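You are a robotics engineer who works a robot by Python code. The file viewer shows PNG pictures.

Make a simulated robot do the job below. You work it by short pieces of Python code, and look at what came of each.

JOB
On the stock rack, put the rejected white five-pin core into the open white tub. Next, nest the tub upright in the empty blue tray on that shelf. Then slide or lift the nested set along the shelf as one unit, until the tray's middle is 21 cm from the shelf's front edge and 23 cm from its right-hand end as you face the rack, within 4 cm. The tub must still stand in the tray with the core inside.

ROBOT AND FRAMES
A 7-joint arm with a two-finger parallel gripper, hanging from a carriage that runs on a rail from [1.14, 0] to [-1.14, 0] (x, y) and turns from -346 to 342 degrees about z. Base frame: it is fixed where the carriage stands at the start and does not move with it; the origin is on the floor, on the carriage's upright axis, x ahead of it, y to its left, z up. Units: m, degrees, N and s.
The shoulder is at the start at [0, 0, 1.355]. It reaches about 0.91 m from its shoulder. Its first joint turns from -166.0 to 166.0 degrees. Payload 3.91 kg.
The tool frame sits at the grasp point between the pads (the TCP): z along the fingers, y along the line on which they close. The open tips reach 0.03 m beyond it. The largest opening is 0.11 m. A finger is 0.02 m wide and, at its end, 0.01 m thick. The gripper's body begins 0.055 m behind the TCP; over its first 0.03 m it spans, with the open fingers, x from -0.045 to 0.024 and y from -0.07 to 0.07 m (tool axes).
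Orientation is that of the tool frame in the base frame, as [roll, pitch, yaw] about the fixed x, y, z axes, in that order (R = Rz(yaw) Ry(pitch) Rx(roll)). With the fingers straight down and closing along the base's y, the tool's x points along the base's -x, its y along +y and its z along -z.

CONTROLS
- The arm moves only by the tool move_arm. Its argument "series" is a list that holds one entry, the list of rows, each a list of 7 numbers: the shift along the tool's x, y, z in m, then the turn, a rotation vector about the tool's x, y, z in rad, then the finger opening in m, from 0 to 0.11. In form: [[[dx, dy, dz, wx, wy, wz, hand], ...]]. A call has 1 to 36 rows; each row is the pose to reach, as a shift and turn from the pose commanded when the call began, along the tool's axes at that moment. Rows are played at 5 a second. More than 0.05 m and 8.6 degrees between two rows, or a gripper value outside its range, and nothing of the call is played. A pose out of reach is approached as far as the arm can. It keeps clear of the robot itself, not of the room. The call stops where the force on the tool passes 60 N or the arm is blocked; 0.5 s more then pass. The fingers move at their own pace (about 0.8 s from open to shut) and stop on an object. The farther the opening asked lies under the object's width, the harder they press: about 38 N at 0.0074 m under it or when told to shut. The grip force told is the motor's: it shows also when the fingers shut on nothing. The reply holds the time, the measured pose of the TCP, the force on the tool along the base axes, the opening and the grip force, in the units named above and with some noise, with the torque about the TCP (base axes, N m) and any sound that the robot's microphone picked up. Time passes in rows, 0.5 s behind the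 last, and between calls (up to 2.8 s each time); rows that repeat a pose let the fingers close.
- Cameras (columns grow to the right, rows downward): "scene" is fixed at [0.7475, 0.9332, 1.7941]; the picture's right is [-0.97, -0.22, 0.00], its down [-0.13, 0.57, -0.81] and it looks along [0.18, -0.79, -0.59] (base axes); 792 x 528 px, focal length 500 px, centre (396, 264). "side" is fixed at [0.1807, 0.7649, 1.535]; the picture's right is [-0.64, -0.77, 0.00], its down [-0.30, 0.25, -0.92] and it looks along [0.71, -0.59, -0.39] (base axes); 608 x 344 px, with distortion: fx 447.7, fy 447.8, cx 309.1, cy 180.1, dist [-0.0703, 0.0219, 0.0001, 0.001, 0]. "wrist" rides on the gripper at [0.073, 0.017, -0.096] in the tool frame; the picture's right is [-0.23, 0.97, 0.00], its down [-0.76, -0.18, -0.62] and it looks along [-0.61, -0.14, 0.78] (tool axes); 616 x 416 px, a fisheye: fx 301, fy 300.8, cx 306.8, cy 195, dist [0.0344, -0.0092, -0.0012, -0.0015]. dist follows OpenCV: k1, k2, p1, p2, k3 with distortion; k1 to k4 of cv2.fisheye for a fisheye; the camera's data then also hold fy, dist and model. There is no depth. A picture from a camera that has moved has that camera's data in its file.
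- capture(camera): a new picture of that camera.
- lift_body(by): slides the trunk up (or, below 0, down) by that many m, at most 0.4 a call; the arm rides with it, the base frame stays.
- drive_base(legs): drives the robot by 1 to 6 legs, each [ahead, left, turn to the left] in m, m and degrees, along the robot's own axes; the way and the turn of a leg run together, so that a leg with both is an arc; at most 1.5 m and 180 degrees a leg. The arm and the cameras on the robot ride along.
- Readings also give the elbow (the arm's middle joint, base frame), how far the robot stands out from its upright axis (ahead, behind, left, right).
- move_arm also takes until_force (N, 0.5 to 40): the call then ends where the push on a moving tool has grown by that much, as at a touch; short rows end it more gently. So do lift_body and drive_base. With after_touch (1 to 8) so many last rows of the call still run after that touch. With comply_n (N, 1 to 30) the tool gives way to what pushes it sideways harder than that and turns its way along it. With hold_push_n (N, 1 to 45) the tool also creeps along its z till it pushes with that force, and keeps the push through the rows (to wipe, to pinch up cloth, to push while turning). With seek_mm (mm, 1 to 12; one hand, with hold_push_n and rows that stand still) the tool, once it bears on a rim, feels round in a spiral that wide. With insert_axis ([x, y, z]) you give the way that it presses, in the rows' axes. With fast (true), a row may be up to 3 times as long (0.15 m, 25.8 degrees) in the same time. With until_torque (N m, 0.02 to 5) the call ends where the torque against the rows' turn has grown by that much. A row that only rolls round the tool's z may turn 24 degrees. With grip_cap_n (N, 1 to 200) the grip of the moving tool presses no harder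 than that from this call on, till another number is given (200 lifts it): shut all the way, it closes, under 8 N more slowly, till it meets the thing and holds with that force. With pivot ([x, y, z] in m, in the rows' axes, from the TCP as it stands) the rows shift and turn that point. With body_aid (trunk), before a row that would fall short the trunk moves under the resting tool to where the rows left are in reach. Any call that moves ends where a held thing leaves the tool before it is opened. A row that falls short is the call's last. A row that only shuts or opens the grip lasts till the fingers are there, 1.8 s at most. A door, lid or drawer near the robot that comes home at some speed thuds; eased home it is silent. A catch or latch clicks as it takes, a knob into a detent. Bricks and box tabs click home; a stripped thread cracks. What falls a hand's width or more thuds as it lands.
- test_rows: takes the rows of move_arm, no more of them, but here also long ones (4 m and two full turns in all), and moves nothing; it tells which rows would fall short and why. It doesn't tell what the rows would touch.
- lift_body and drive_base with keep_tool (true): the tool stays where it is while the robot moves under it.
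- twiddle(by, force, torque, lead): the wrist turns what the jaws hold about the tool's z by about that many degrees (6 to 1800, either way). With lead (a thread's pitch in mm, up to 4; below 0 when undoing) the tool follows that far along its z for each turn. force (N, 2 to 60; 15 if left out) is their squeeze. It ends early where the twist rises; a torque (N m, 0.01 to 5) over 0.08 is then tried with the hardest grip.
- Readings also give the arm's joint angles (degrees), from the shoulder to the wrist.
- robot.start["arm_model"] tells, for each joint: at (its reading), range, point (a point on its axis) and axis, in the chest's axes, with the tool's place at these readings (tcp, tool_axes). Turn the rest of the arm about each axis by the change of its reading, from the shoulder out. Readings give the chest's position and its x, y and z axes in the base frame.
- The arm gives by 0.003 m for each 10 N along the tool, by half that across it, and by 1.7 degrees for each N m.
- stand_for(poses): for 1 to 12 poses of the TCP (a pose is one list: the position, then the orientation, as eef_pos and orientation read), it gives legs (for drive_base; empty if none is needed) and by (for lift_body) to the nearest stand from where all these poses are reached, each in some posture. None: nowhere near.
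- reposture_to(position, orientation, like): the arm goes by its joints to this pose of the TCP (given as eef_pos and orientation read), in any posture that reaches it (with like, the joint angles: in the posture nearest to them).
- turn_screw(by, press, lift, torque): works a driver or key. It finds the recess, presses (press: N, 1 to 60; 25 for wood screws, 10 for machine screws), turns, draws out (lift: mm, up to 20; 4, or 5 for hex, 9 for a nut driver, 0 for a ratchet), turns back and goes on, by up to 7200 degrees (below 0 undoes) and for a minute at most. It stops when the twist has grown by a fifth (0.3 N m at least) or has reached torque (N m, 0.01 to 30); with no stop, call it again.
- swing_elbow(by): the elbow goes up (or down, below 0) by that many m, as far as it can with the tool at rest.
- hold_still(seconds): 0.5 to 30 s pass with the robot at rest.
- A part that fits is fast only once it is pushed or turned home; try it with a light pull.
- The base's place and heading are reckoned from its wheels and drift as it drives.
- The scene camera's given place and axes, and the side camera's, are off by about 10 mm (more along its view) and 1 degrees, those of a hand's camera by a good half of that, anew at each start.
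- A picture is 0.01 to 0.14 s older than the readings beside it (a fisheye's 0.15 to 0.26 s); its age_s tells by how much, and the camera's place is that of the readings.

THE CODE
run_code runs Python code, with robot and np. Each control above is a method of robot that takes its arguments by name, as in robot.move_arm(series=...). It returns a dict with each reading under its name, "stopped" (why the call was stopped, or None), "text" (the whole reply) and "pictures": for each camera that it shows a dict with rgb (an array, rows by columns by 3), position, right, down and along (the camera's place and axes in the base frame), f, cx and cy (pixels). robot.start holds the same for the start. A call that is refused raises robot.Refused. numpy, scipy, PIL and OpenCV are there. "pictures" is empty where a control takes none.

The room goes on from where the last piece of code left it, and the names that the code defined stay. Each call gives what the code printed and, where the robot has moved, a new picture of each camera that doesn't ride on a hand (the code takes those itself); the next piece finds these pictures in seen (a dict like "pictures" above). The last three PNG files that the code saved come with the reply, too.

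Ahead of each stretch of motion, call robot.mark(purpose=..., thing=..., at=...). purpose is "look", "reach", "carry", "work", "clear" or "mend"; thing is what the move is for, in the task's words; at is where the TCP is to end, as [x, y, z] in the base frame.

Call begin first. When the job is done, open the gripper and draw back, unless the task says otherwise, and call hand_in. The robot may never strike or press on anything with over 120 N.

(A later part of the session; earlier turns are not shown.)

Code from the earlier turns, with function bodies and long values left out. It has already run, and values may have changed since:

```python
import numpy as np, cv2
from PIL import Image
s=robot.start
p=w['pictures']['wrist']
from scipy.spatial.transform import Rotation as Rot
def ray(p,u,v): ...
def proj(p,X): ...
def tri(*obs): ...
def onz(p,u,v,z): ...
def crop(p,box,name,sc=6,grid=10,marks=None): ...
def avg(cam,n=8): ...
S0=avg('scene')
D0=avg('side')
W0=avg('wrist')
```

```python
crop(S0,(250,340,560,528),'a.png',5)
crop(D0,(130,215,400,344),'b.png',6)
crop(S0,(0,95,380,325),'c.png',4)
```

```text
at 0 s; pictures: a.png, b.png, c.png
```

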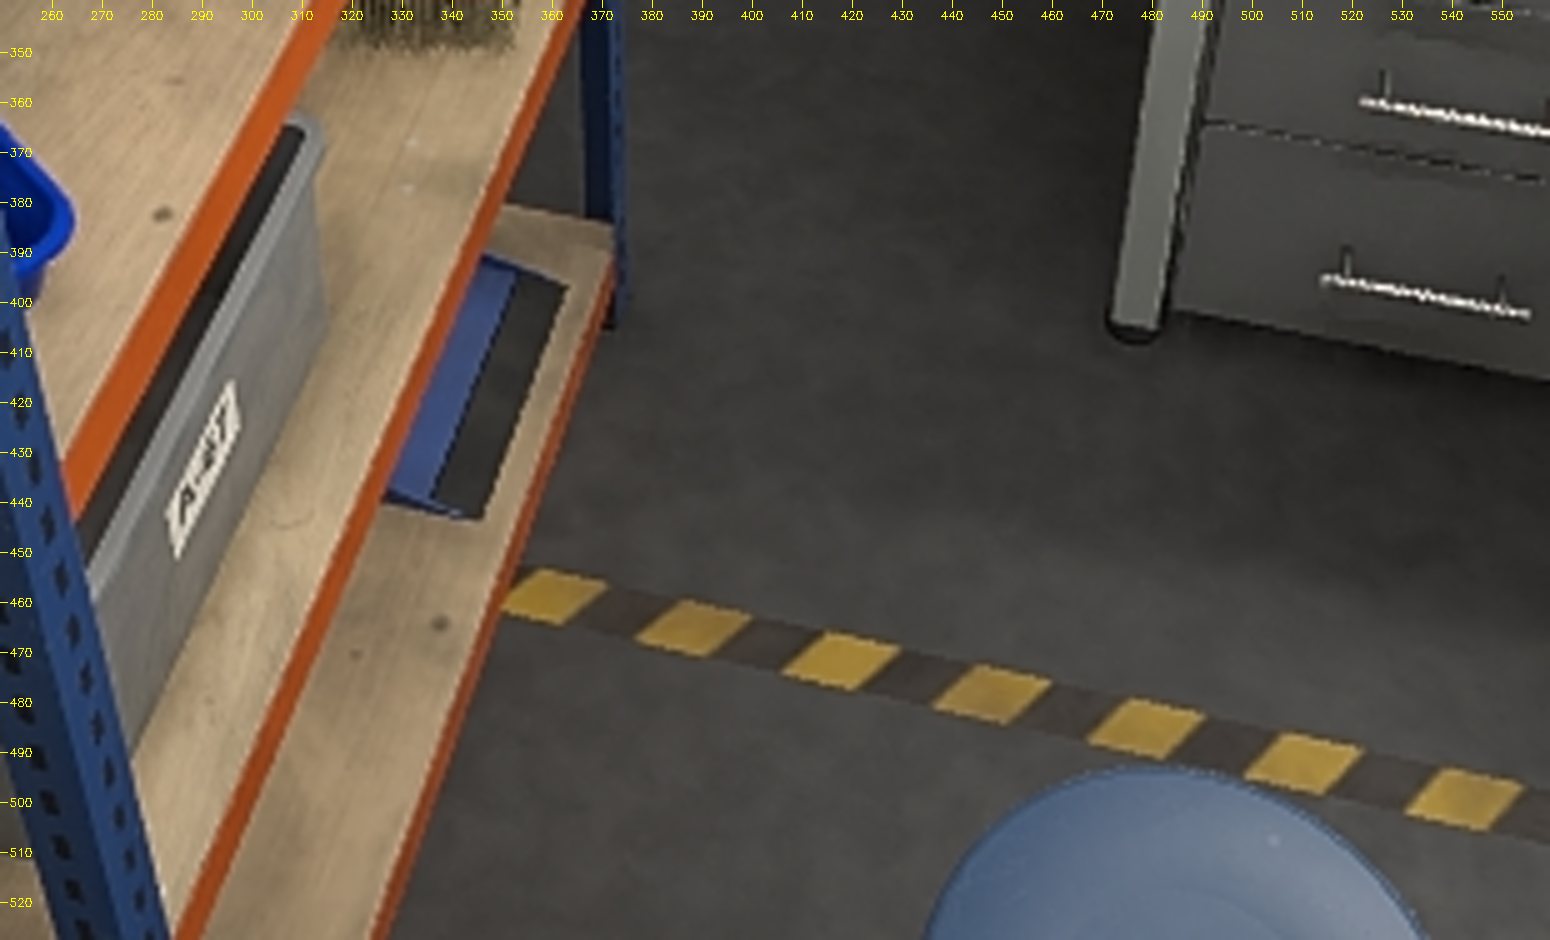

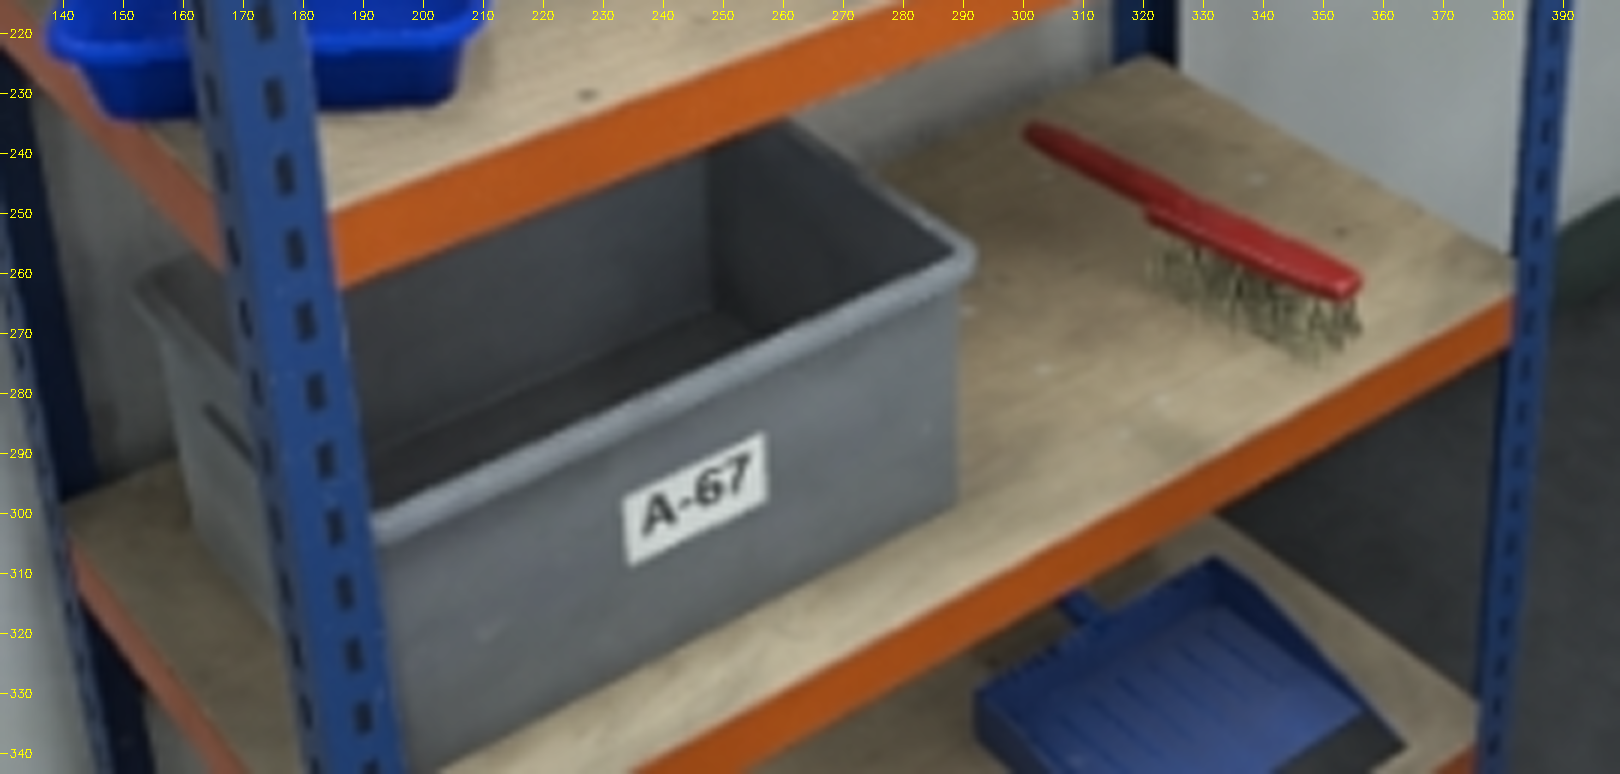

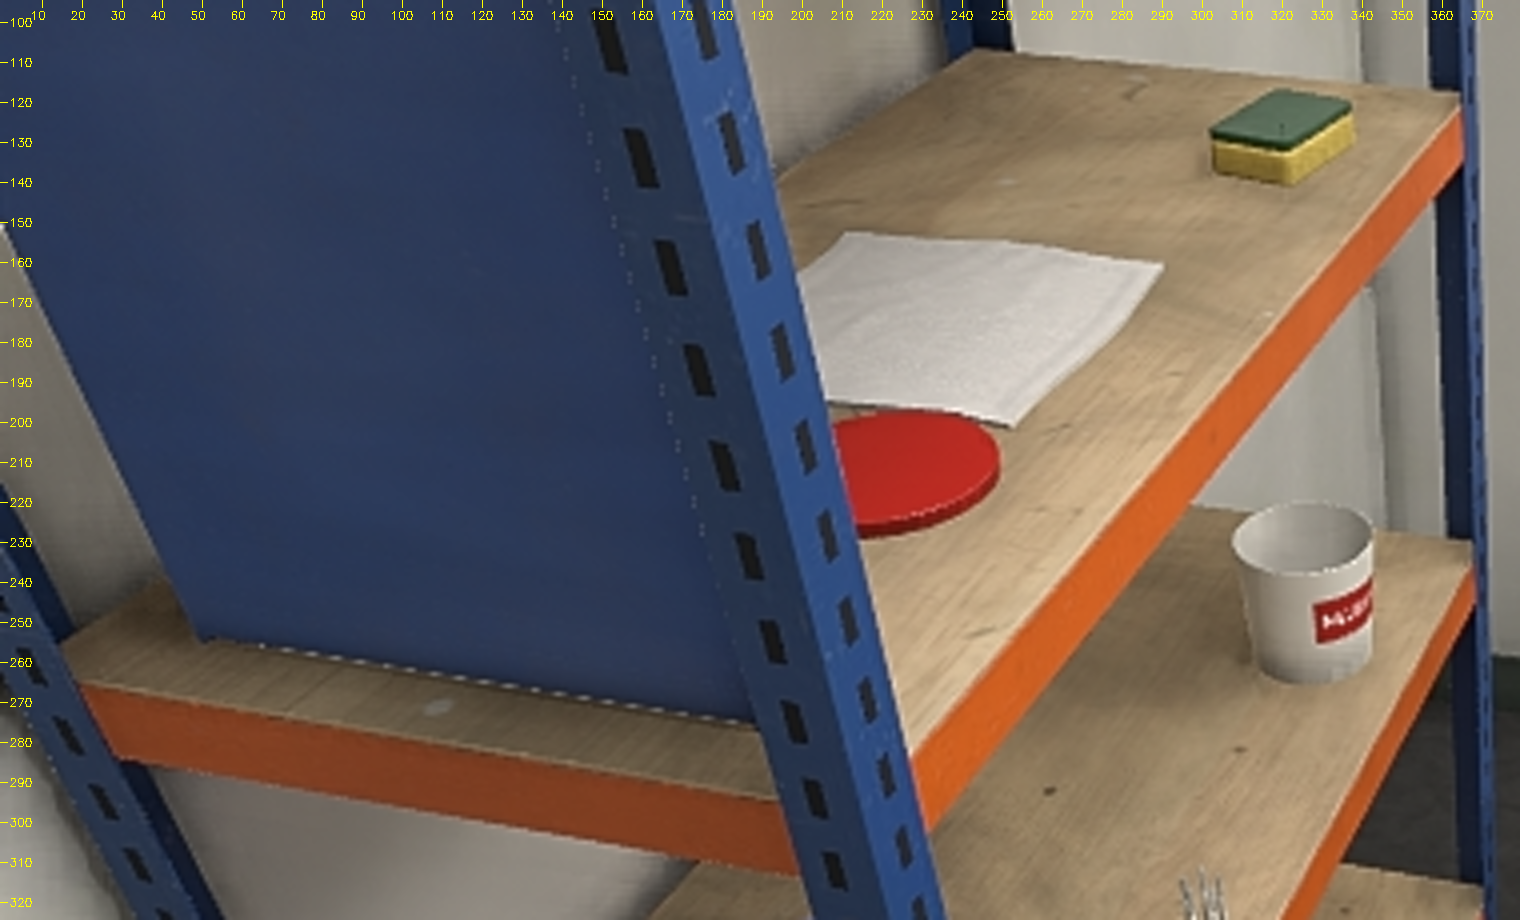

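```python
from scipy.optimize import least_squares
def pose_of(r):
    return np.array(r['eef_pos']),Rot.from_euler('xyz',r['orientation'],degrees=True).as_matrix()
def corr_fixed(p,c):
    q=dict(p);R=Rot.from_rotvec(c[3:6]).as_matrix()
    q['position']=p['position']+c[:3]
    for k in ['right','down','along']: q[k]=R@p[k]
    return q
def corr_wrist(p,c):
    Rt=p['Rt']; return corr_fixed(p,np.r_[Rt@c[:3],Rt@c[3:6]])
P0,R0=pose_of(s); W0['Rt']=R0; W0['Pt']=P0
views={'S':S0,'D':D0,'W0':W0}
pts={
'core':{'S':(301.8,333.5),'D':(271.2,210.3)},
'k1':{'S':(309.5,282),'D':(310.8,186)},
'k2':{'S':(282.1,382.3),'D':(227.4,230.3)},
'k3':{'S':(261.9,292.2),'D':(272.7,181.8)},
'tubtop':{'S':(325.2,229.2),'D':(341.8,149.2)},
'FR':{'S':(367.8,236),'D':(388.6,173.3)},
'FL':{'S':(262,432),'D':(184.3,250.2)},
'FLb':{'S':(265,444),'D':(186,262.7)},
'BL':{'S':(95.7,411.5),'D':(122,204.5)},
'uFR':{'S':(364.7,121.2),'D':(396.2,65)},
'uFRb':{'S':(365.3,134.5),'D':(395.5,76.3)},
'uFL':{'S':(227,284),'D':(165.6,102.3)},
'uFLb':{'S':(231.3,302.5),'D':(167.6,118.3)},
'uBL':{'S':(19.3,264.8),'D':(100.6,81)},
'uBR':{'S':(243,106.7),'D':(323,51.5)},
'cl1':{'S':(290.3,160.6),'D':(303.6,70.3)},
'cl2':{'S':(253,201.2),'D':(245.5,79.3)},
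'cl3':{'S':(211,152.5),'D':(263,62)},
'label':{'S':(328.2,245.5),'D':(336.6,161.7)},
'A1':{'S':(296.2,415.3),'D':(257,286.3)},
'A2':{'S':(285,451.6),'D':(234.6,308.8)},
'lFR':{'S':(370.3,322),'D':(381.5,263.7)},
'lk':{'S':(335.8,322.2),'D':(353,253)},
'dp1':{'S':(363.4,396.8),'D':(364,338.8),'W0':(217.3,212)},
'dp2':{'S':(346,443.4),'W0':(258,204.3)},
'bk':{'S':(337.4,464.2),'W0':(275,201)},
'box':{'S':(315.3,405),'D':(289,298),'W0':(282,266.5)},
't1':{'S':(360.3,459),'W0':(254.8,185.5)},
't2':{'S':(388.3,465.2),'W0':(247.3,167.3)},
't3':{'S':(417.7,471.7),'W0':(239.2,147.5)},
't4':{'S':(447.8,478.3),'W0':(230.7,126.4)},
'scr1':{'S':(735,400.2),'D':(482.8,290.3)},
'scr2':{'S':(743,401.7),'D':(492,295)},
'tipR':{'S':(698,374.2),'D':(527,301.5),'W0':(213,184.5)},
'tipLo':{'S':(717.3,430.5)},
'tipLi':{'W0':(423.8,141.5)},
}
known={'tipR':(P0+R0@[0,-0.055,0.03],0.0015),'tipLo':(P0+R0@[0,0.064,0.03],0.002),'tipLi':(P0+R0@[0,0.055,0.03],0.0015)}
def BA(views,pts,known,extra,verbose=True):
    names=list(pts)
    X0=[known[n][0] if n in known else tri(*[(views[v],*uv) for v,uv in pts[n].items()])[0] for n in names]
    def cams(x):
        return {v:(corr_wrist(p,x[12:18]) if v[0]=='W' else corr_fixed(p,x[0:6] if v[0]=='S' else x[6:12])) for v,p in views.items()}
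    def f(x):
        C=cams(x);X=dict(zip(names,x[18:].reshape(-1,3)));r=[]
        for v in views:
            ns=[n for n in names if v in pts[n]]
            if ns: r+=list(((proj(C[v],np.array([X[n] for n in ns]))-np.array([pts[n][v] for n in ns])-0.5)/0.6).ravel())
        r+=list(x[0:3]/0.008)+list(x[3:6]/0.012)+list(x[6:9]/0.008)+list(x[9:12]/0.012)+list(x[12:15]/0.004)+list(x[15:18]/0.007)
        for n,(P,sd) in known.items(): r+=list((X[n]-P)/sd)
        r+=extra(X)
        return np.array(r)
    o=least_squares(f,np.r_[np.zeros(18),np.ravel(X0)],loss='soft_l1',x_scale=0.01)
    C=cams(o.x);X=dict(zip(names,o.x[18:].reshape(-1,3)))
    if verbose:
        print('cost',o.cost)
        for i,n in enumerate('SDW'): print(n,np.round(o.x[6*i:6*i+3]*1000,1),np.round(np.degrees(o.x[6*i+3:6*i+6]),2))
        for n in names: print(n,np.round(X[n],4),{v:np.round(proj(C[v],X[n])[0]-uv-0.5,1).tolist() for v,uv in pts[n].items()})
    return o.x[:18],C,X
def extra(X):
    r=[]
    def same(ns,ax,sd):
        v=np.array([X[n][ax] for n in ns]); return list((v-v.mean())/sd)
    r+=same(['k1','k2','k3','FR','FL','BL'],2,0.001)
    r+=same(['uFR','uFL','uBL','uBR'],2,0.001)
    for ax in (0,1):
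        r+=same(['FR','uFR','uFRb','lFR'],ax,0.002); r+=same(['FL','FLb','uFL','uFLb'],ax,0.002); r+=same(['BL','uBL'],ax,0.003)
    r+=[X[t][2]/0.002 for t in ['t1','t2','t3','t4']]
    r+=[((X['scr1'][0]+X['scr2'][0])/2-P0[0])/0.002]
    return r
cc,C,X=BA(views,pts,known,extra)
```

```text
cost 12.25365577255603
S [-3.6  5.6 13.1] [-0.87  0.2   0.41]
D [ 5.2 -5.8 -2.7] [ 0.3   0.19 -0.36]
W [ 5.4 -2.9  0.7] [ 0.14 -0.05  0.21]
core [1.2009 0.0519 0.901 ] {'S': [0.1, -0.2], 'D': [-0.2, 0.2]}
k1 [ 1.2649 -0.1648  0.8988] {'S': [-0.1, -0.0], 'D': [0.1, 0.2]}
k2 [1.1838 0.2177 0.8988] {'S': [-0.1, -0.1], 'D': [0.0, 0.2]}
k3 [ 1.3813 -0.0857  0.8987] {'S': [-0.0, -0.1], 'D': [-0.0, 0.1]}
tubtop [ 1.2557 -0.3007  1.0055] {'S': [0.1, -0.2], 'D': [-0.1, 0.2]}
FR [ 1.1672 -0.461   0.8985] {'S': [0.1, -0.5], 'D': [-0.1, -0.0]}
FL [1.1679 0.3577 0.8988] {'S': [-0.1, 0.7], 'D': [0.6, -0.5]}
FLb [1.1673 0.3582 0.8593] {'S': [-0.3, 0.3], 'D': [0.5, -0.2]}
BL [1.5496 0.3931 0.8987] {'S': [-0.0, -0.2], 'D': [-0.1, 0.1]}
uFR [ 1.1673 -0.4619  1.2961] {'S': [-0.0, 0.7], 'D': [0.1, -0.3]}
uFRb [ 1.1668 -0.4616  1.2572] {'S': [-0.1, 0.1], 'D': [0.0, -0.1]}
uFL [1.1681 0.3576 1.296 ] {'S': [-0.0, 0.6], 'D': [0.3, -0.7]}
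uFLb [1.1678 0.358  1.2571] {'S': [-0.1, 0.2], 'D': [0.2, -0.3]}
uBL [1.5502 0.3923 1.2957] {'S': [0.1, -0.2], 'D': [-0.5, -0.1]}
uBR [ 1.5838 -0.5024  1.2959] {'S': [0.1, -0.1], 'D': [-0.1, 0.1]}
cl1 [ 1.2645 -0.1347  1.3   ] {'S': [-0.0, 0.0], 'D': [0.0, -0.0]}
cl2 [1.2569 0.0829 1.2998] {'S': [0.0, -0.1], 'D': [-0.0, 0.1]}
cl3 [ 1.4809 -0.1323  1.3008] {'S': [0.1, -0.2], 'D': [-0.2, 0.2]}
label [ 1.2316 -0.2542  0.9776] {'S': [-0.0, 0.1], 'D': [0.1, -0.1]}
A1 [1.2263 0.1045 0.6255] {'S': [0.1, -0.4], 'D': [-0.3, 0.3]}
A2 [1.2279 0.1939 0.5785] {'S': [0.0, -0.2], 'D': [-0.2, 0.2]}
lFR [ 1.1676 -0.4615  0.5006] {'S': [0.1, 0.3], 'D': [0.1, -0.3]}
lk [ 1.2979 -0.4281  0.5019] {'S': [-0.0, 0.1], 'D': [0.1, -0.1]}
dp1 [ 1.1937 -0.4128  0.1122] {'S': [0.0, 0.2], 'D': [-0.1, -0.1], 'W0': [-0.1, -0.0]}
dp2 [ 1.1964 -0.1802  0.1074] {'S': [0.0, 0.1], 'W0': [-0.1, 0.1]}
bk [ 1.2018 -0.0911  0.0996] {'S': [0.0, 0.2], 'W0': [-0.2, 0.2]}
box [ 1.2327 -0.0343  0.5027] {'S': [-0.1, -0.3], 'D': [0.3, 0.5], 'W0': [0.4, 0.2]}
t1 [ 1.1476e+00 -1.9590e-01  3.0000e-04] {'S': [-0.2, -0.1], 'W0': [-0.1, -0.4]}
t2 [ 1.0302 -0.1959  0.    ] {'S': [-0.0, -0.0], 'W0': [0.0, -0.1]}
t3 [ 9.102e-01 -1.958e-01 -1.000e-04] {'S': [0.0, -0.0], 'W0': [0.1, 0.0]}
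t4 [ 0.7904 -0.1958 -0.    ] {'S': [0.0, -0.0], 'W0': [0.1, -0.0]}
scr1 [0.3679 0.3525 1.2263] {'S': [0.0, -0.0], 'D': [-0.0, 0.0]}
scr2 [0.3569 0.3521 1.2259] {'S': [0.1, -0.2], 'D': [-0.1, 0.1]}
tipR [0.3621 0.2246 1.1471] {'S': [0.1, -0.1], 'D': [-0.2, -0.0], 'W0': [-0.0, -0.1]}
tipLo [0.3618 0.3441 1.1464] {'S': [0.0, -0.1]}
tipLi [0.3612 0.3349 1.1466] {'W0': [-0.0, 0.0]}
at 0 s; pictures: none, as the robot has not moved
```

```python
ZS=0.8987
def pj(p,X): return proj(p,X)-0.5
def oz(p,u,v,z): return onz(p,u+.5,v+.5,z)
def circ(c,r,n=60):
    a=np.linspace(0,2*np.pi,n,endpoint=False); return np.c_[c[0]+r*np.cos(a),c[1]+r*np.sin(a),np.full(n,c[2])]
def rrect(cx,cy,yaw,L,W,r,z,n=12,m=25):
    out=[]
    cs=[(L/2-r,W/2-r),(-L/2+r,W/2-r),(-L/2+r,-W/2+r),(L/2-r,-W/2+r)]
    for i,(a,b) in enumerate(cs):
        t=np.linspace(i*np.pi/2,(i+1)*np.pi/2,n); arc=np.c_[a+r*np.cos(t),b+r*np.sin(t)]; out+=list(arc)
        a2,b2=cs[(i+1)%4]; nx=np.array([a2+r*np.cos(t[-1]),b2+r*np.sin(t[-1])]); out+=list(np.linspace(arc[-1],nx,m)[1:-1])
    o=np.array(out);c,s_=np.cos(yaw),np.sin(yaw)
    return np.c_[cx+c*o[:,0]-s_*o[:,1],cy+s_*o[:,0]+c*o[:,1],np.full(len(o),z)]
def dcurve(cur,obs):
    a=cur;b=np.roll(cur,-1,0);d=b-a;res=[]
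    for o in np.array(obs,float):
        t=np.clip(((o-a)*d).sum(1)/np.maximum((d*d).sum(1),1e-12),0,1); res.append(np.linalg.norm(a+t[:,None]*d-o,axis=1).min())
    return np.array(res)
Sx=lambda X,Y:(80+X/6-.5,300+Y/6-.5); Dx=lambda X,Y:(110+X/9-.5,165+Y/9-.5)
so=[Sx(*a) for a in [(735,148),(550,240),(360,328),(317,378),(440,572),(565,765),(620,805),(760,725),(880,660),(1060,557),(1110,505),(1090,458),(990,353)]]
do=[Dx(*a) for a in [(600,155),(760,145),(925,138),(968,165),(942,330),(912,480),(860,512),(650,527),(450,533),(300,537),(248,500),(330,335),(412,182)]]
def f(x): 
    c=rrect(*x); return np.r_[dcurve(pj(C['S'],c),so),dcurve(pj(C['D'],c),do)]
o=least_squares(f,[1.35,0.27,-0.55,0.27,0.2,0.02,0.95],x_scale=0.01);tray=o.x;print('tray',tray,np.degrees(tray[2]),np.round(o.fun,1))
Sx=lambda X,Y:(270+X/7-.5,205+Y/7-.5); Dx=lambda X,Y:(245+X/8-.5,130+Y/8-.5)
st=[Sx(*a) for a in [(265,178),(400,107),(515,165),(380,238),(300,130),(480,212)]]; sb=[Sx(*a) for a in [(400,426),(330,410),(480,405)]]
dt=[Dx(*a) for a in [(657,155),(770,118),(902,165),(780,199)]]; db=[Dx(*a) for a in [(780,421),(690,403),(860,403)]]
def f(x):
    t=circ([x[0],x[1],x[2]],x[3]);b=circ([x[0],x[1],ZS],x[4])
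    return np.r_[dcurve(pj(C['S'],t),st),dcurve(pj(C['D'],t),dt),dcurve(pj(C['S'],b),sb),dcurve(pj(C['D'],b),db)]
o=least_squares(f,[1.256,-0.30,1.005,0.05,0.045],x_scale=0.01);tub=o.x;print('tub',tub,np.round(o.fun,1))
print('core disc',oz(C['S'],294.2,334,ZS+.003),oz(C['S'],309.8,332.5,ZS+.003))
print('core top',tri((C['S'],300,315),(C['D'],271.3,191.5)))
core=X['core']
def marks(p): return np.r_[pj(p,rrect(*tray)),pj(p,circ(tub[:3],tub[3])),pj(p,circ([*tub[:2],ZS],tub[4])),pj(p,circ(core,0.02,24)),pj(p,circ([*core[:2],ZS+0.06],0.012,12))]
crop(C['S'],(110,205,390,450),'a.png',4,marks=marks(C['S']))
crop(C['D'],(120,130,400,260),'b.png',5,marks=marks(C['D']))
```

```text
tray [ 1.36267025  0.2708485  -0.59828028  0.28721977  0.20233258  0.02106663
  0.94561686] -34.27893513213094 [0.2 0.4 0.2 0.4 0.2 0.2 0.6 0.9 0.1 0.3 0.5 0.2 0.4 0.1 0.5 0.5 0.4 0.5
 0.5 0.4 0.6 0.2 0.1 0.3 0.5 0.2]
tub [ 1.25614025 -0.3022179   1.00556722  0.05495686  0.04587048] [0.  0.  0.  0.3 0.2 0.1 0.2 0.  0.1 0.1 0.2 0.1 0.  0.2 0.2 0.1]
core disc [1.21912318 0.05989523 0.9017    ] [1.18158183 0.04480207 0.9017    ]
core top (array([1.20051783, 0.05101561, 0.96641475]), [0.000832589065487997, 0.0008325890654881242])
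at 0 s; pictures: a.png, b.png
```

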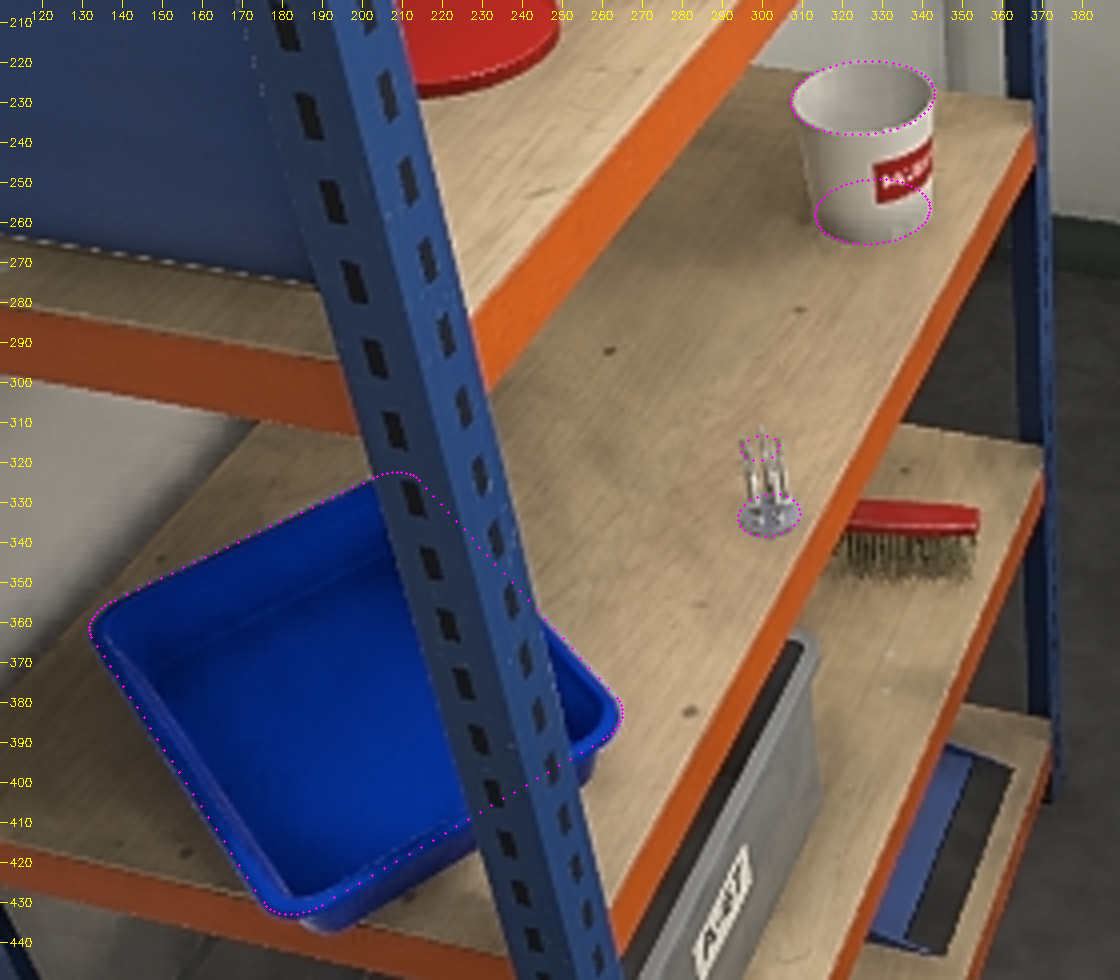

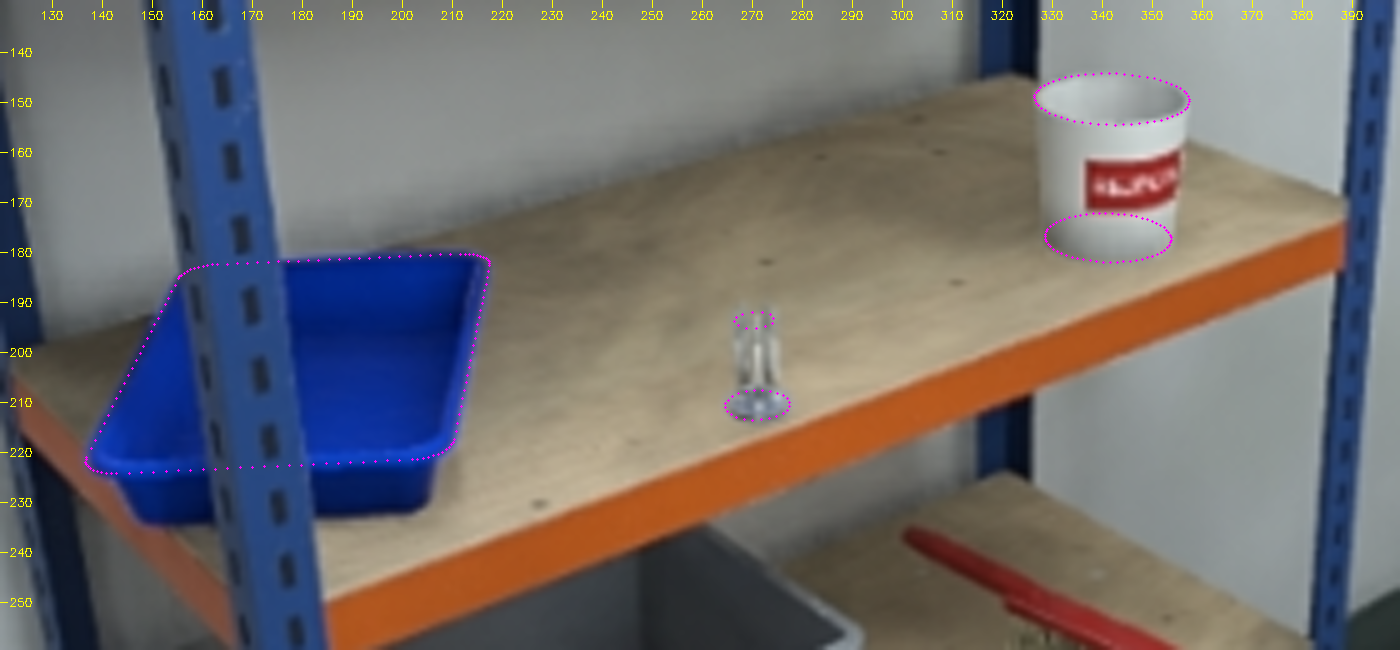

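```python
from scipy.spatial.transform import Slerp, RotationSpline
from scipy.interpolate import PchipInterpolator, CubicSpline
RD=np.diag([-1.,1,-1])
def ori(head,tilt,lean=0):
    # heading about z, lean about heading axis, forward tilt about closing axis
    return (Rot.from_euler('z',head,degrees=True)*Rot.from_euler('x',lean,degrees=True)*Rot.from_euler('y',-tilt,degrees=True)).as_matrix()@RD
def eul(R): return Rot.from_matrix(R).as_euler('xyz',degrees=True)
am=s['arm_model'];Q0=np.array(am['at']);AP=np.array(am['point']);AA=np.array(am['axis']);RG=np.array(am['range'])
def fk(q):
    R=np.eye(3);t=np.zeros(3);P=[];A=[]
    for i in range(7):
        P.append(R@AP[i]+t);A.append(R@AA[i])
        Ri=Rot.from_rotvec(AA[i]/np.linalg.norm(AA[i])*np.radians(q[i]-Q0[i])).as_matrix()
        t=t+R@(AP[i]-Ri@AP[i]);R=R@Ri
    return R@am['tcp']+t,R@np.array(am['tool_axes']).T,np.array(P),np.array(A)
def ik(q,P,R):
    q=np.array(q,float)
    for _ in range(400):
        p,r,JP,JA=fk(q);e=np.r_[P-p,Rot.from_matrix(R@r.T).as_rotvec()*0.3]
        if np.linalg.norm(e)<1e-4:break
        J=np.r_[np.cross(JA,p-JP).T,JA.T*0.3];e*=min(1,0.02/np.linalg.norm(e))
        q=np.clip(q+np.degrees(J.T@np.linalg.solve(J@J.T+1e-4*np.eye(6),e)),RG[:,0],RG[:,1])
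    return q,np.linalg.norm(e),JP
plan=[('core',[1.192,0.052,0.97],ori(0,25)),('over',[1.225,-0.29,1.08],ori(-15,50)),('in',[1.258,-0.302,0.975],ori(-15,25)),
('rim',[1.235,-0.352,1.0],ori(-15,50,5)),('overtray',[1.38,0.205,1.07],ori(10,50,5)),('nest',[1.38,0.205,1.005],ori(10,50,5)),
('tray',[1.268,0.22,0.95],ori(-34,25,12)),('end',[1.283,-0.323,0.95],ori(-34,25,12))]
print(ori(0,25),ori(0,0,10)[:,2])
for bx,dz in [(0.64,0),(0.64,-0.12)]:
    ch=np.array([bx,0,1.356+dz]);q=Q0.copy();print(bx,dz)
    for n,P,R in plan:
        q,e,JP=ik(q,np.array(P)-ch,R);print(' ',n,np.round(q),round(e,4),'elbow',np.round(JP[3]+ch,2),'wrist',np.round(JP[5]+ch,3))
print(robot.stand_for(poses=[list(map(float,P))+list(map(float,eul(R))) for n,P,R in plan])['text'])
```

```text
[[-0.90630779  0.          0.42261826]
 [ 0.          1.          0.        ]
 [-0.42261826  0.         -0.90630779]] [ 0.          0.17364818 -0.98480775]
0.64 0
  core [-61.  49.  87. 100. -36. -78. -34.] 0.0001 elbow [0.8  0.22 1.13] wrist [1.105 0.052 1.156]
  over [-19.  54.  79.  97. -14. -74. -56.] 0.0 elbow [0.93 0.06 1.15] wrist [ 1.073 -0.249  1.212]
  in [ -4.  59.  72.  64. -38. -71. -43.] 0.0 elbow [ 0.95 -0.02  1.18] wrist [ 1.174 -0.28   1.161]
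  rim [ -5.  54.  81.  78.  -7. -67. -62.] 0.0001 elbow [ 0.93 -0.01  1.15] wrist [ 1.08  -0.323  1.131]
  overtray [-48.  65.  77.  65. -33. -48. -33.] 0.0 elbow [0.89 0.22 1.21] wrist [1.227 0.166 1.201]
  nest [-46.  61.  78.  58. -29. -41. -34.] 0.0001 elbow [0.89 0.2  1.19] wrist [1.227 0.166 1.136]
  tray [-59.  66.  92.  67. -69. -51.  27.] 0.0 elbow [0.84 0.26 1.21] wrist [1.175 0.236 1.132]
  end [  4.  66.  85.  49. -47. -60. -25.] 0.0001 elbow [ 0.96 -0.06  1.21] wrist [ 1.189 -0.307  1.132]
0.64 -0.12
  core [-58.  60.  78. 107. -47. -89. -39.] 0.0 elbow [0.83 0.25 1.06] wrist [1.105 0.052 1.156]
  over [-17.  68.  74. 102. -27. -83. -58.] 0.0 elbow [0.97 0.07 1.11] wrist [ 1.073 -0.249  1.212]
  in [ -6.  69.  72.  73. -46. -82. -45.] 0.0 elbow [0.98 0.   1.12] wrist [ 1.174 -0.28   1.161]
  rim [ -7.  66.  80.  88. -20. -77. -62.] 0.0001 elbow [0.97 0.   1.1 ] wrist [ 1.08  -0.323  1.131]
  overtray [-49.  74.  72.  72. -40. -59. -31.] 0.0 elbow [0.89 0.24 1.15] wrist [1.227 0.166 1.201]
  nest [-49.  69.  75.  69. -36. -54. -32.] 0.0 elbow [0.89 0.23 1.12] wrist [1.227 0.166 1.136]
  tray [-62.  72.  84.  77. -69. -64.  23.] 0.0 elbow [0.83 0.28 1.13] wrist [1.175 0.236 1.132]
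  end [ -2.  75.  82.  62. -51. -72. -27.] 0.0 elbow [ 0.99 -0.03  1.15] wrist [ 1.189 -0.307  1.132]
legs: [[0.7498, 0.0001, 0.0]]
by: -0.1
at 0 s; pictures: scene, side
```

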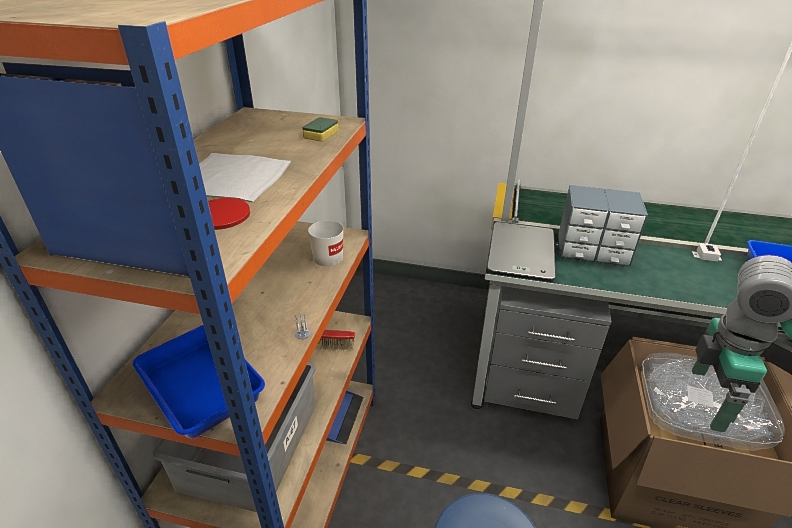

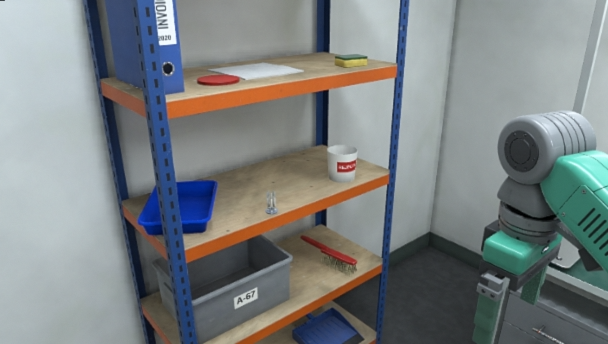

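```python
robot.mark(purpose='reach',thing='rejected white five-pin core',at=[1.192,0.052,0.97])
r=robot.drive_base(legs=[[0.64,0,0]]);print(r['text'])
if not r['stopped']:
    r=robot.lift_body(by=-0.10);print(r['text'])
last=r
def wcap(n=6):
    q=avg('wrist',n)
    # tool axes from the camera's own axes
    M0=np.c_[W0['right'],W0['down'],W0['along']];M=np.c_[q['right'],q['down'],q['along']]
    q['Pt'],q['Rt']=pose_of(last)
    return q
W1=wcap();S1=avg('scene');D1=avg('side')
Image.fromarray(W1['rgb']).resize((1232,832),Image.LANCZOS).save('w.png')
```

```text
t: 3.7
eef_pos: [1.0065, 0.2781, 1.1764]
orientation: [180.0, 0.0, 179.6]
wrist_force: [1.0, 0.0, 0.1]
torque: [-0.04, -0.02, -0.01]
grip_width: 0.11
grip_force: 0.1
joint angles: [-87.5, 69.5, 69.9, 110.9, -76.5, -115.2, -16.7]
elbow: [0.6936, 0.3347, 1.2441]
trunk travel left (down, up): [-0.278, 0.302]
robot x, y, heading: [0.6424, 0.0003, -0.6]
stands out: [0.412, 0.094, 0.41, 0.094]
chest position: [0.6412, -0.0002, 1.3558]
chest axes: [[1.0, -0.0067, -0.0001], [0.0067, 1.0, 0.0001], [0.0001, -0.0001, 1.0]]
t: 5.5
eef_pos: [1.0072, 0.2782, 1.076]
orientation: [180.0, 0.0, 179.6]
wrist_force: [0.2, -0.4, 0.9]
torque: [0.02, -0.01, -0.01]
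grip_width: 0.11
grip_force: 0.0
joint angles: [-87.5, 69.4, 70.1, 110.9, -76.3, -115.1, -16.6]
elbow: [0.6937, 0.3336, 1.1433]
trunk travel left (down, up): [-0.178, 0.402]
robot x, y, heading: [0.6427, 0.0002, -0.6]
stands out: [0.412, 0.094, 0.41, 0.094]
chest position: [0.6427, -0.0006, 1.2565]
chest axes: [[1.0, -0.0068, 0.0], [0.0068, 1.0, 0.0], [0.0, 0.0, 1.0]]
at 5 s; pictures: scene, side, w.png
```

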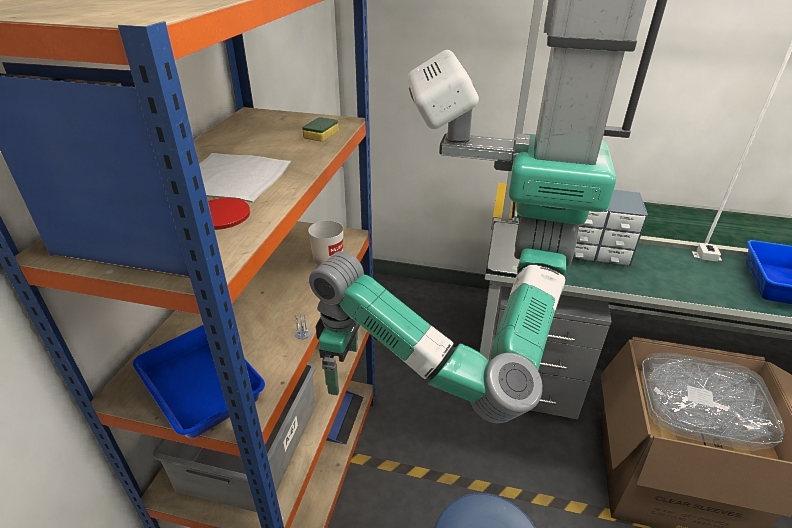

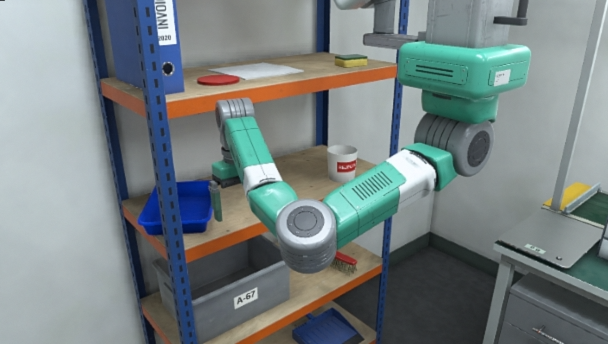

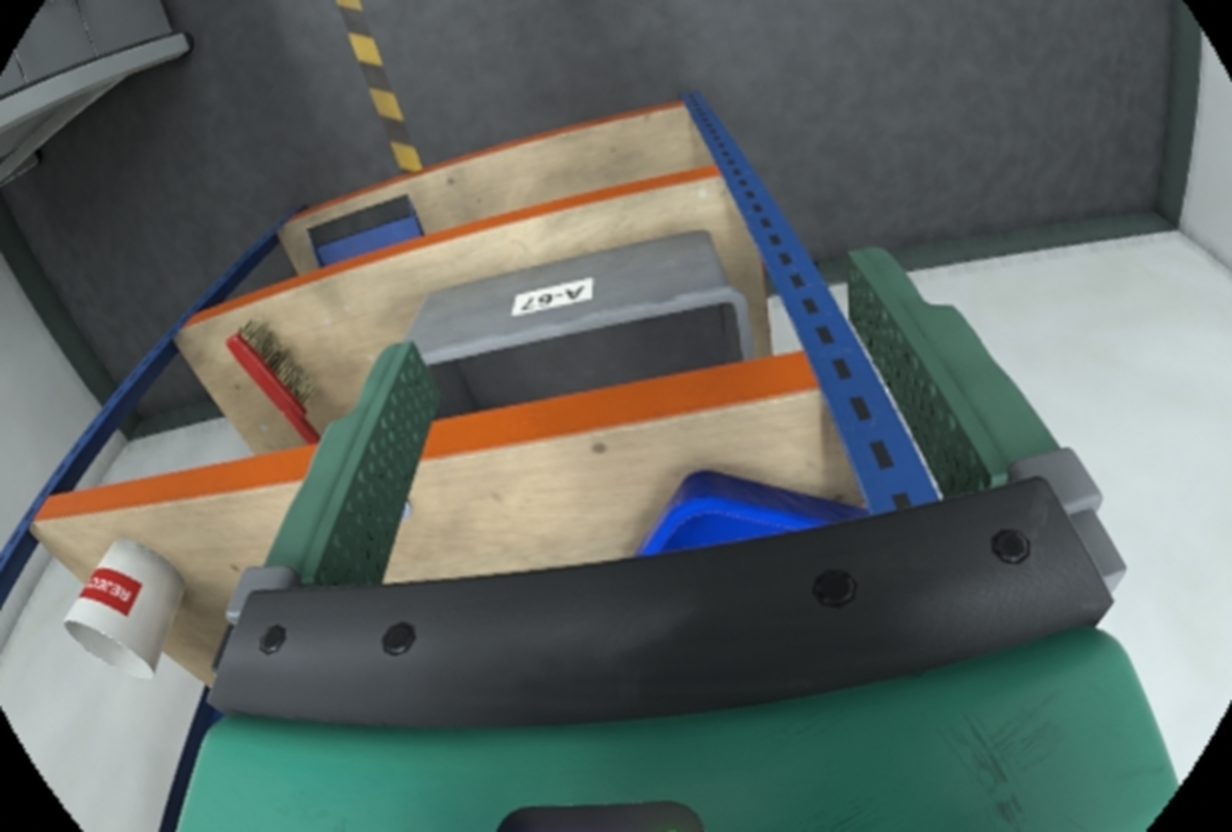

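```python
Wc=corr_wrist(W1,cc[12:18])
for n in ['k2','FL','FLb','FR','A1','A2','bk','dp1','dp2','t1','t2','t3','lFR','tubtop','label']: print(n,np.round(pj(Wc,X[n])[0]*2+1,1))
def path_rows(wps,v=0.16,w=35,nmin=3,hold=0,start=None):
    """wps: list of (P,R,opening); smooth path from the present pose"""
    Pc,Rc=pose_of(last) if start is None else start
    Ps=np.array([Pc]+[x[0] for x in wps],float)
    rv=np.array([np.zeros(3)]+[Rot.from_matrix(Rc.T@x[1]).as_rotvec() for x in wps])
    g=np.array([gcmd]+[x[2] for x in wps])
    dt=np.maximum(np.maximum(np.linalg.norm(np.diff(Ps,axis=0),axis=1)/v,np.degrees(np.linalg.norm(np.diff(rv,axis=0),axis=1))/w),0.02)
    T=np.r_[0,np.cumsum(dt)];F=PchipInterpolator(T,np.c_[Ps,rv,g])
    n=min(36-hold,max(nmin,int(np.ceil((T[-1]+0.5)*5))))
    k=np.arange(n)+.5;sp=np.minimum(1,np.minimum(k,n-k)/2.5);u=np.cumsum(sp)/sp.sum()*T[-1]
    Y=F(np.minimum(u,T[-1]))
    rows=[list(map(float,np.r_[Rc.T@(y[:3]-Pc),y[3:6],np.clip(y[6],0,0.11)])) for y in Y]
    return rows+[rows[-1]]*hold,Y,Rc
gcmd=0.11
def go(wps,v=0.16,w=35,nmin=3,hold=0,**kw):
    global last,gcmd
    rows,Y,Rc=path_rows(wps,v,w,nmin,hold)
    last=robot.move_arm(series=[rows],**kw);gcmd=rows[-1][6];print(last['text']);return last
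wps=[([1.155,0.052,1.035],ori(0,25),0.06)]
rows,Y,Rc=path_rows(wps);t=robot.test_rows(series=[rows]);print(t['text'])
go(wps)
W2=wcap();S2=avg('scene');D2=avg('side')
Image.fromarray(W2['rgb']).resize((1232,832),Image.LANCZOS).save('w.png')
```

```text
k2 [596.8 448.6]
FL [816.9 388.5]
FLb [801.8 349.7]
FR [ 29.7 519.3]
A1 [510.9 314.7]
A2 [593.3 277. ]
bk [451.  180.9]
dp1 [307.8 226.8]
dp2 [407.  192.9]
t1 [407.2 155.8]
t2 [386.6 103.2]
t3 [365.7  48. ]
lFR [180.8 326.5]
tubtop [104.6 649.6]
label [122.8 614.5]
every row is in reach
t: 8.3
eef_pos: [1.1544, 0.0534, 1.0359]
orientation: [-179.9, 24.9, -179.9]
wrist_force: [-0.2, -0.2, -0.2]
torque: [0.01, -0.02, -0.04]
grip_width: 0.0612
grip_force: 0.0
joint angles: [-64.4, 73.4, 84.5, 116.9, -58.4, -86.1, -49.4]
elbow: [0.8284, 0.2911, 1.1575]
joints allow a turn about the tool's z of: [230.0, -150.0]
trunk travel left (down, up): [-0.178, 0.402]
robot x, y, heading: [0.6427, 0.0002, -0.6]
stands out: [0.534, 0.095, 0.373, 0.094]
chest position: [0.6418, 0.0002, 1.255]
chest axes: [[1.0, -0.0067, 0.0], [0.0067, 1.0, 0.0001], [0.0, -0.0001, 1.0]]
at 8 s; pictures: scene, side, w.png
```

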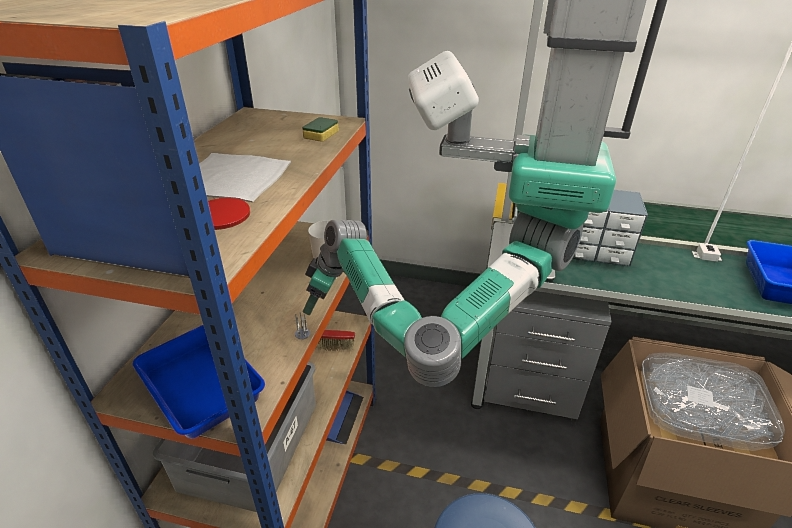

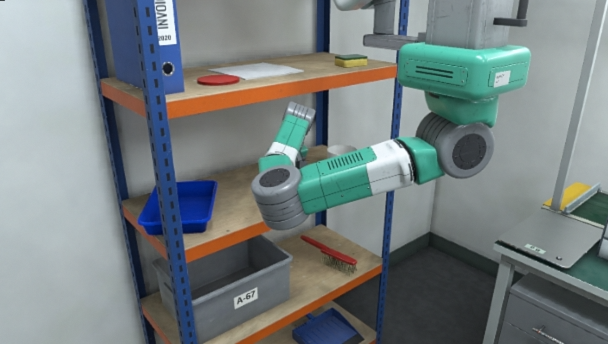

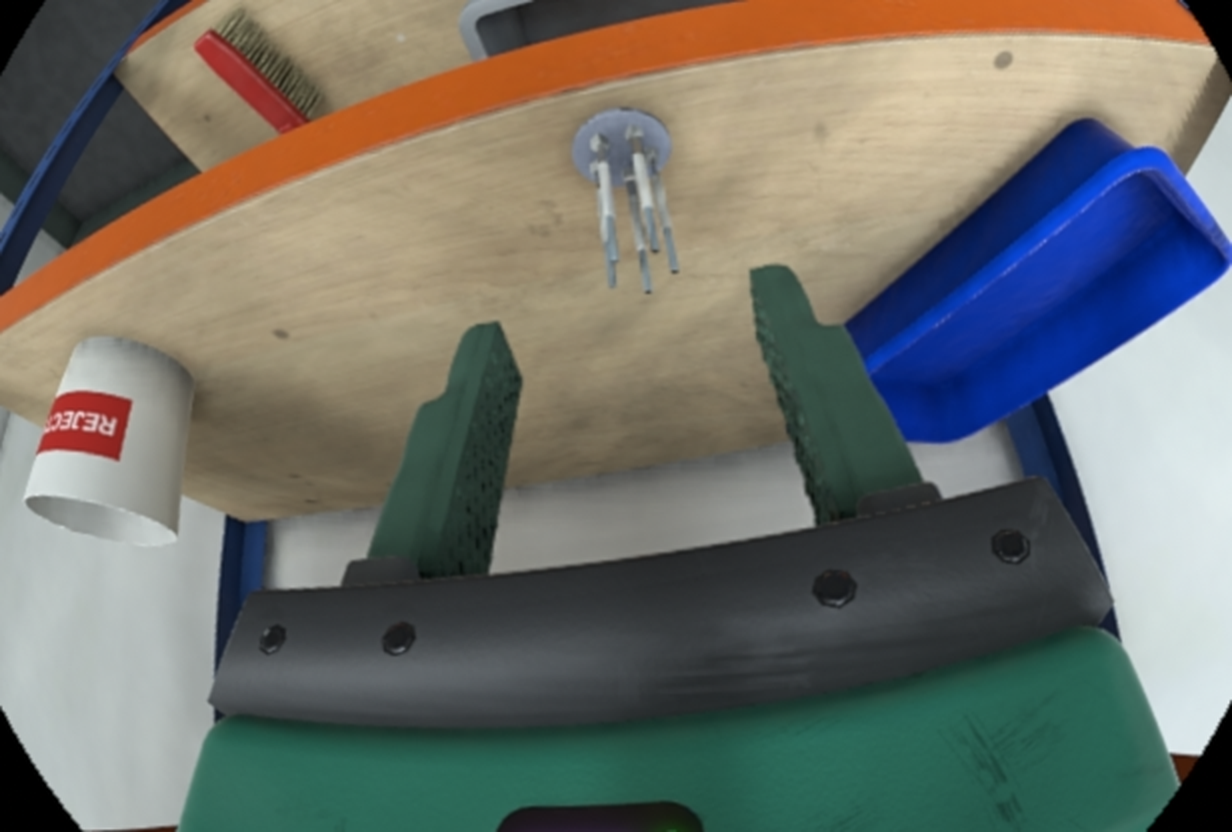

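```python
Wc=corr_wrist(W2,cc[12:18])
for n in ['k2','k1','core','FL','tubtop','label','lk','lFR']: print(n,np.round(pj(Wc,X[n])[0]*2+1,1))
crop(W2,(225,40,405,200),'a.png',7)
crop(S2,(285,265,345,345),'b.png',12)
Pt,Rt=pose_of(last)
print(pj(C['S'],Pt+Rt@[0,0.0306+0.009,0.03]),pj(Wc,Pt+Rt@[0,0.0306,0.03]),pj(Wc,Pt+Rt@[0,-0.0306,0.03]))
for W in (W0,W1,W2): print(W['Rt'].T@(W['position']-W['Pt']),W['Rt'].T@W['along'],W['Rt'].T@W['right'])
```

```text
k2 [1003.7   55.1]
k1 [274.6 331.8]
core [616.1 143.5]
FL [1222.7   39.6]
tubtop [ 94.1 520.8]
label [110.5 456.8]
lk [204.6 115.4]
lFR [122.3  50.5]
[[304.08141894 314.17119937]] [[378.74090289 148.60955792]] [[258.48136034 172.14001859]]
[ 0.0731  0.0179 -0.0955] [-0.6076 -0.1419  0.7815] [-2.264e-01  9.740e-01  9.000e-04]
[ 0.07301341  0.01599066 -0.096     ] [-0.60690799 -0.14226648  0.7819    ] [-2.27607805e-01  9.73712718e-01  4.00000000e-04]
[ 0.07247863  0.01591747 -0.09629238] [-0.60716832 -0.1405713   0.78195017] [-2.26632601e-01  9.73942023e-01 -9.05575818e-04]
at 8 s; pictures: a.png, b.png
```

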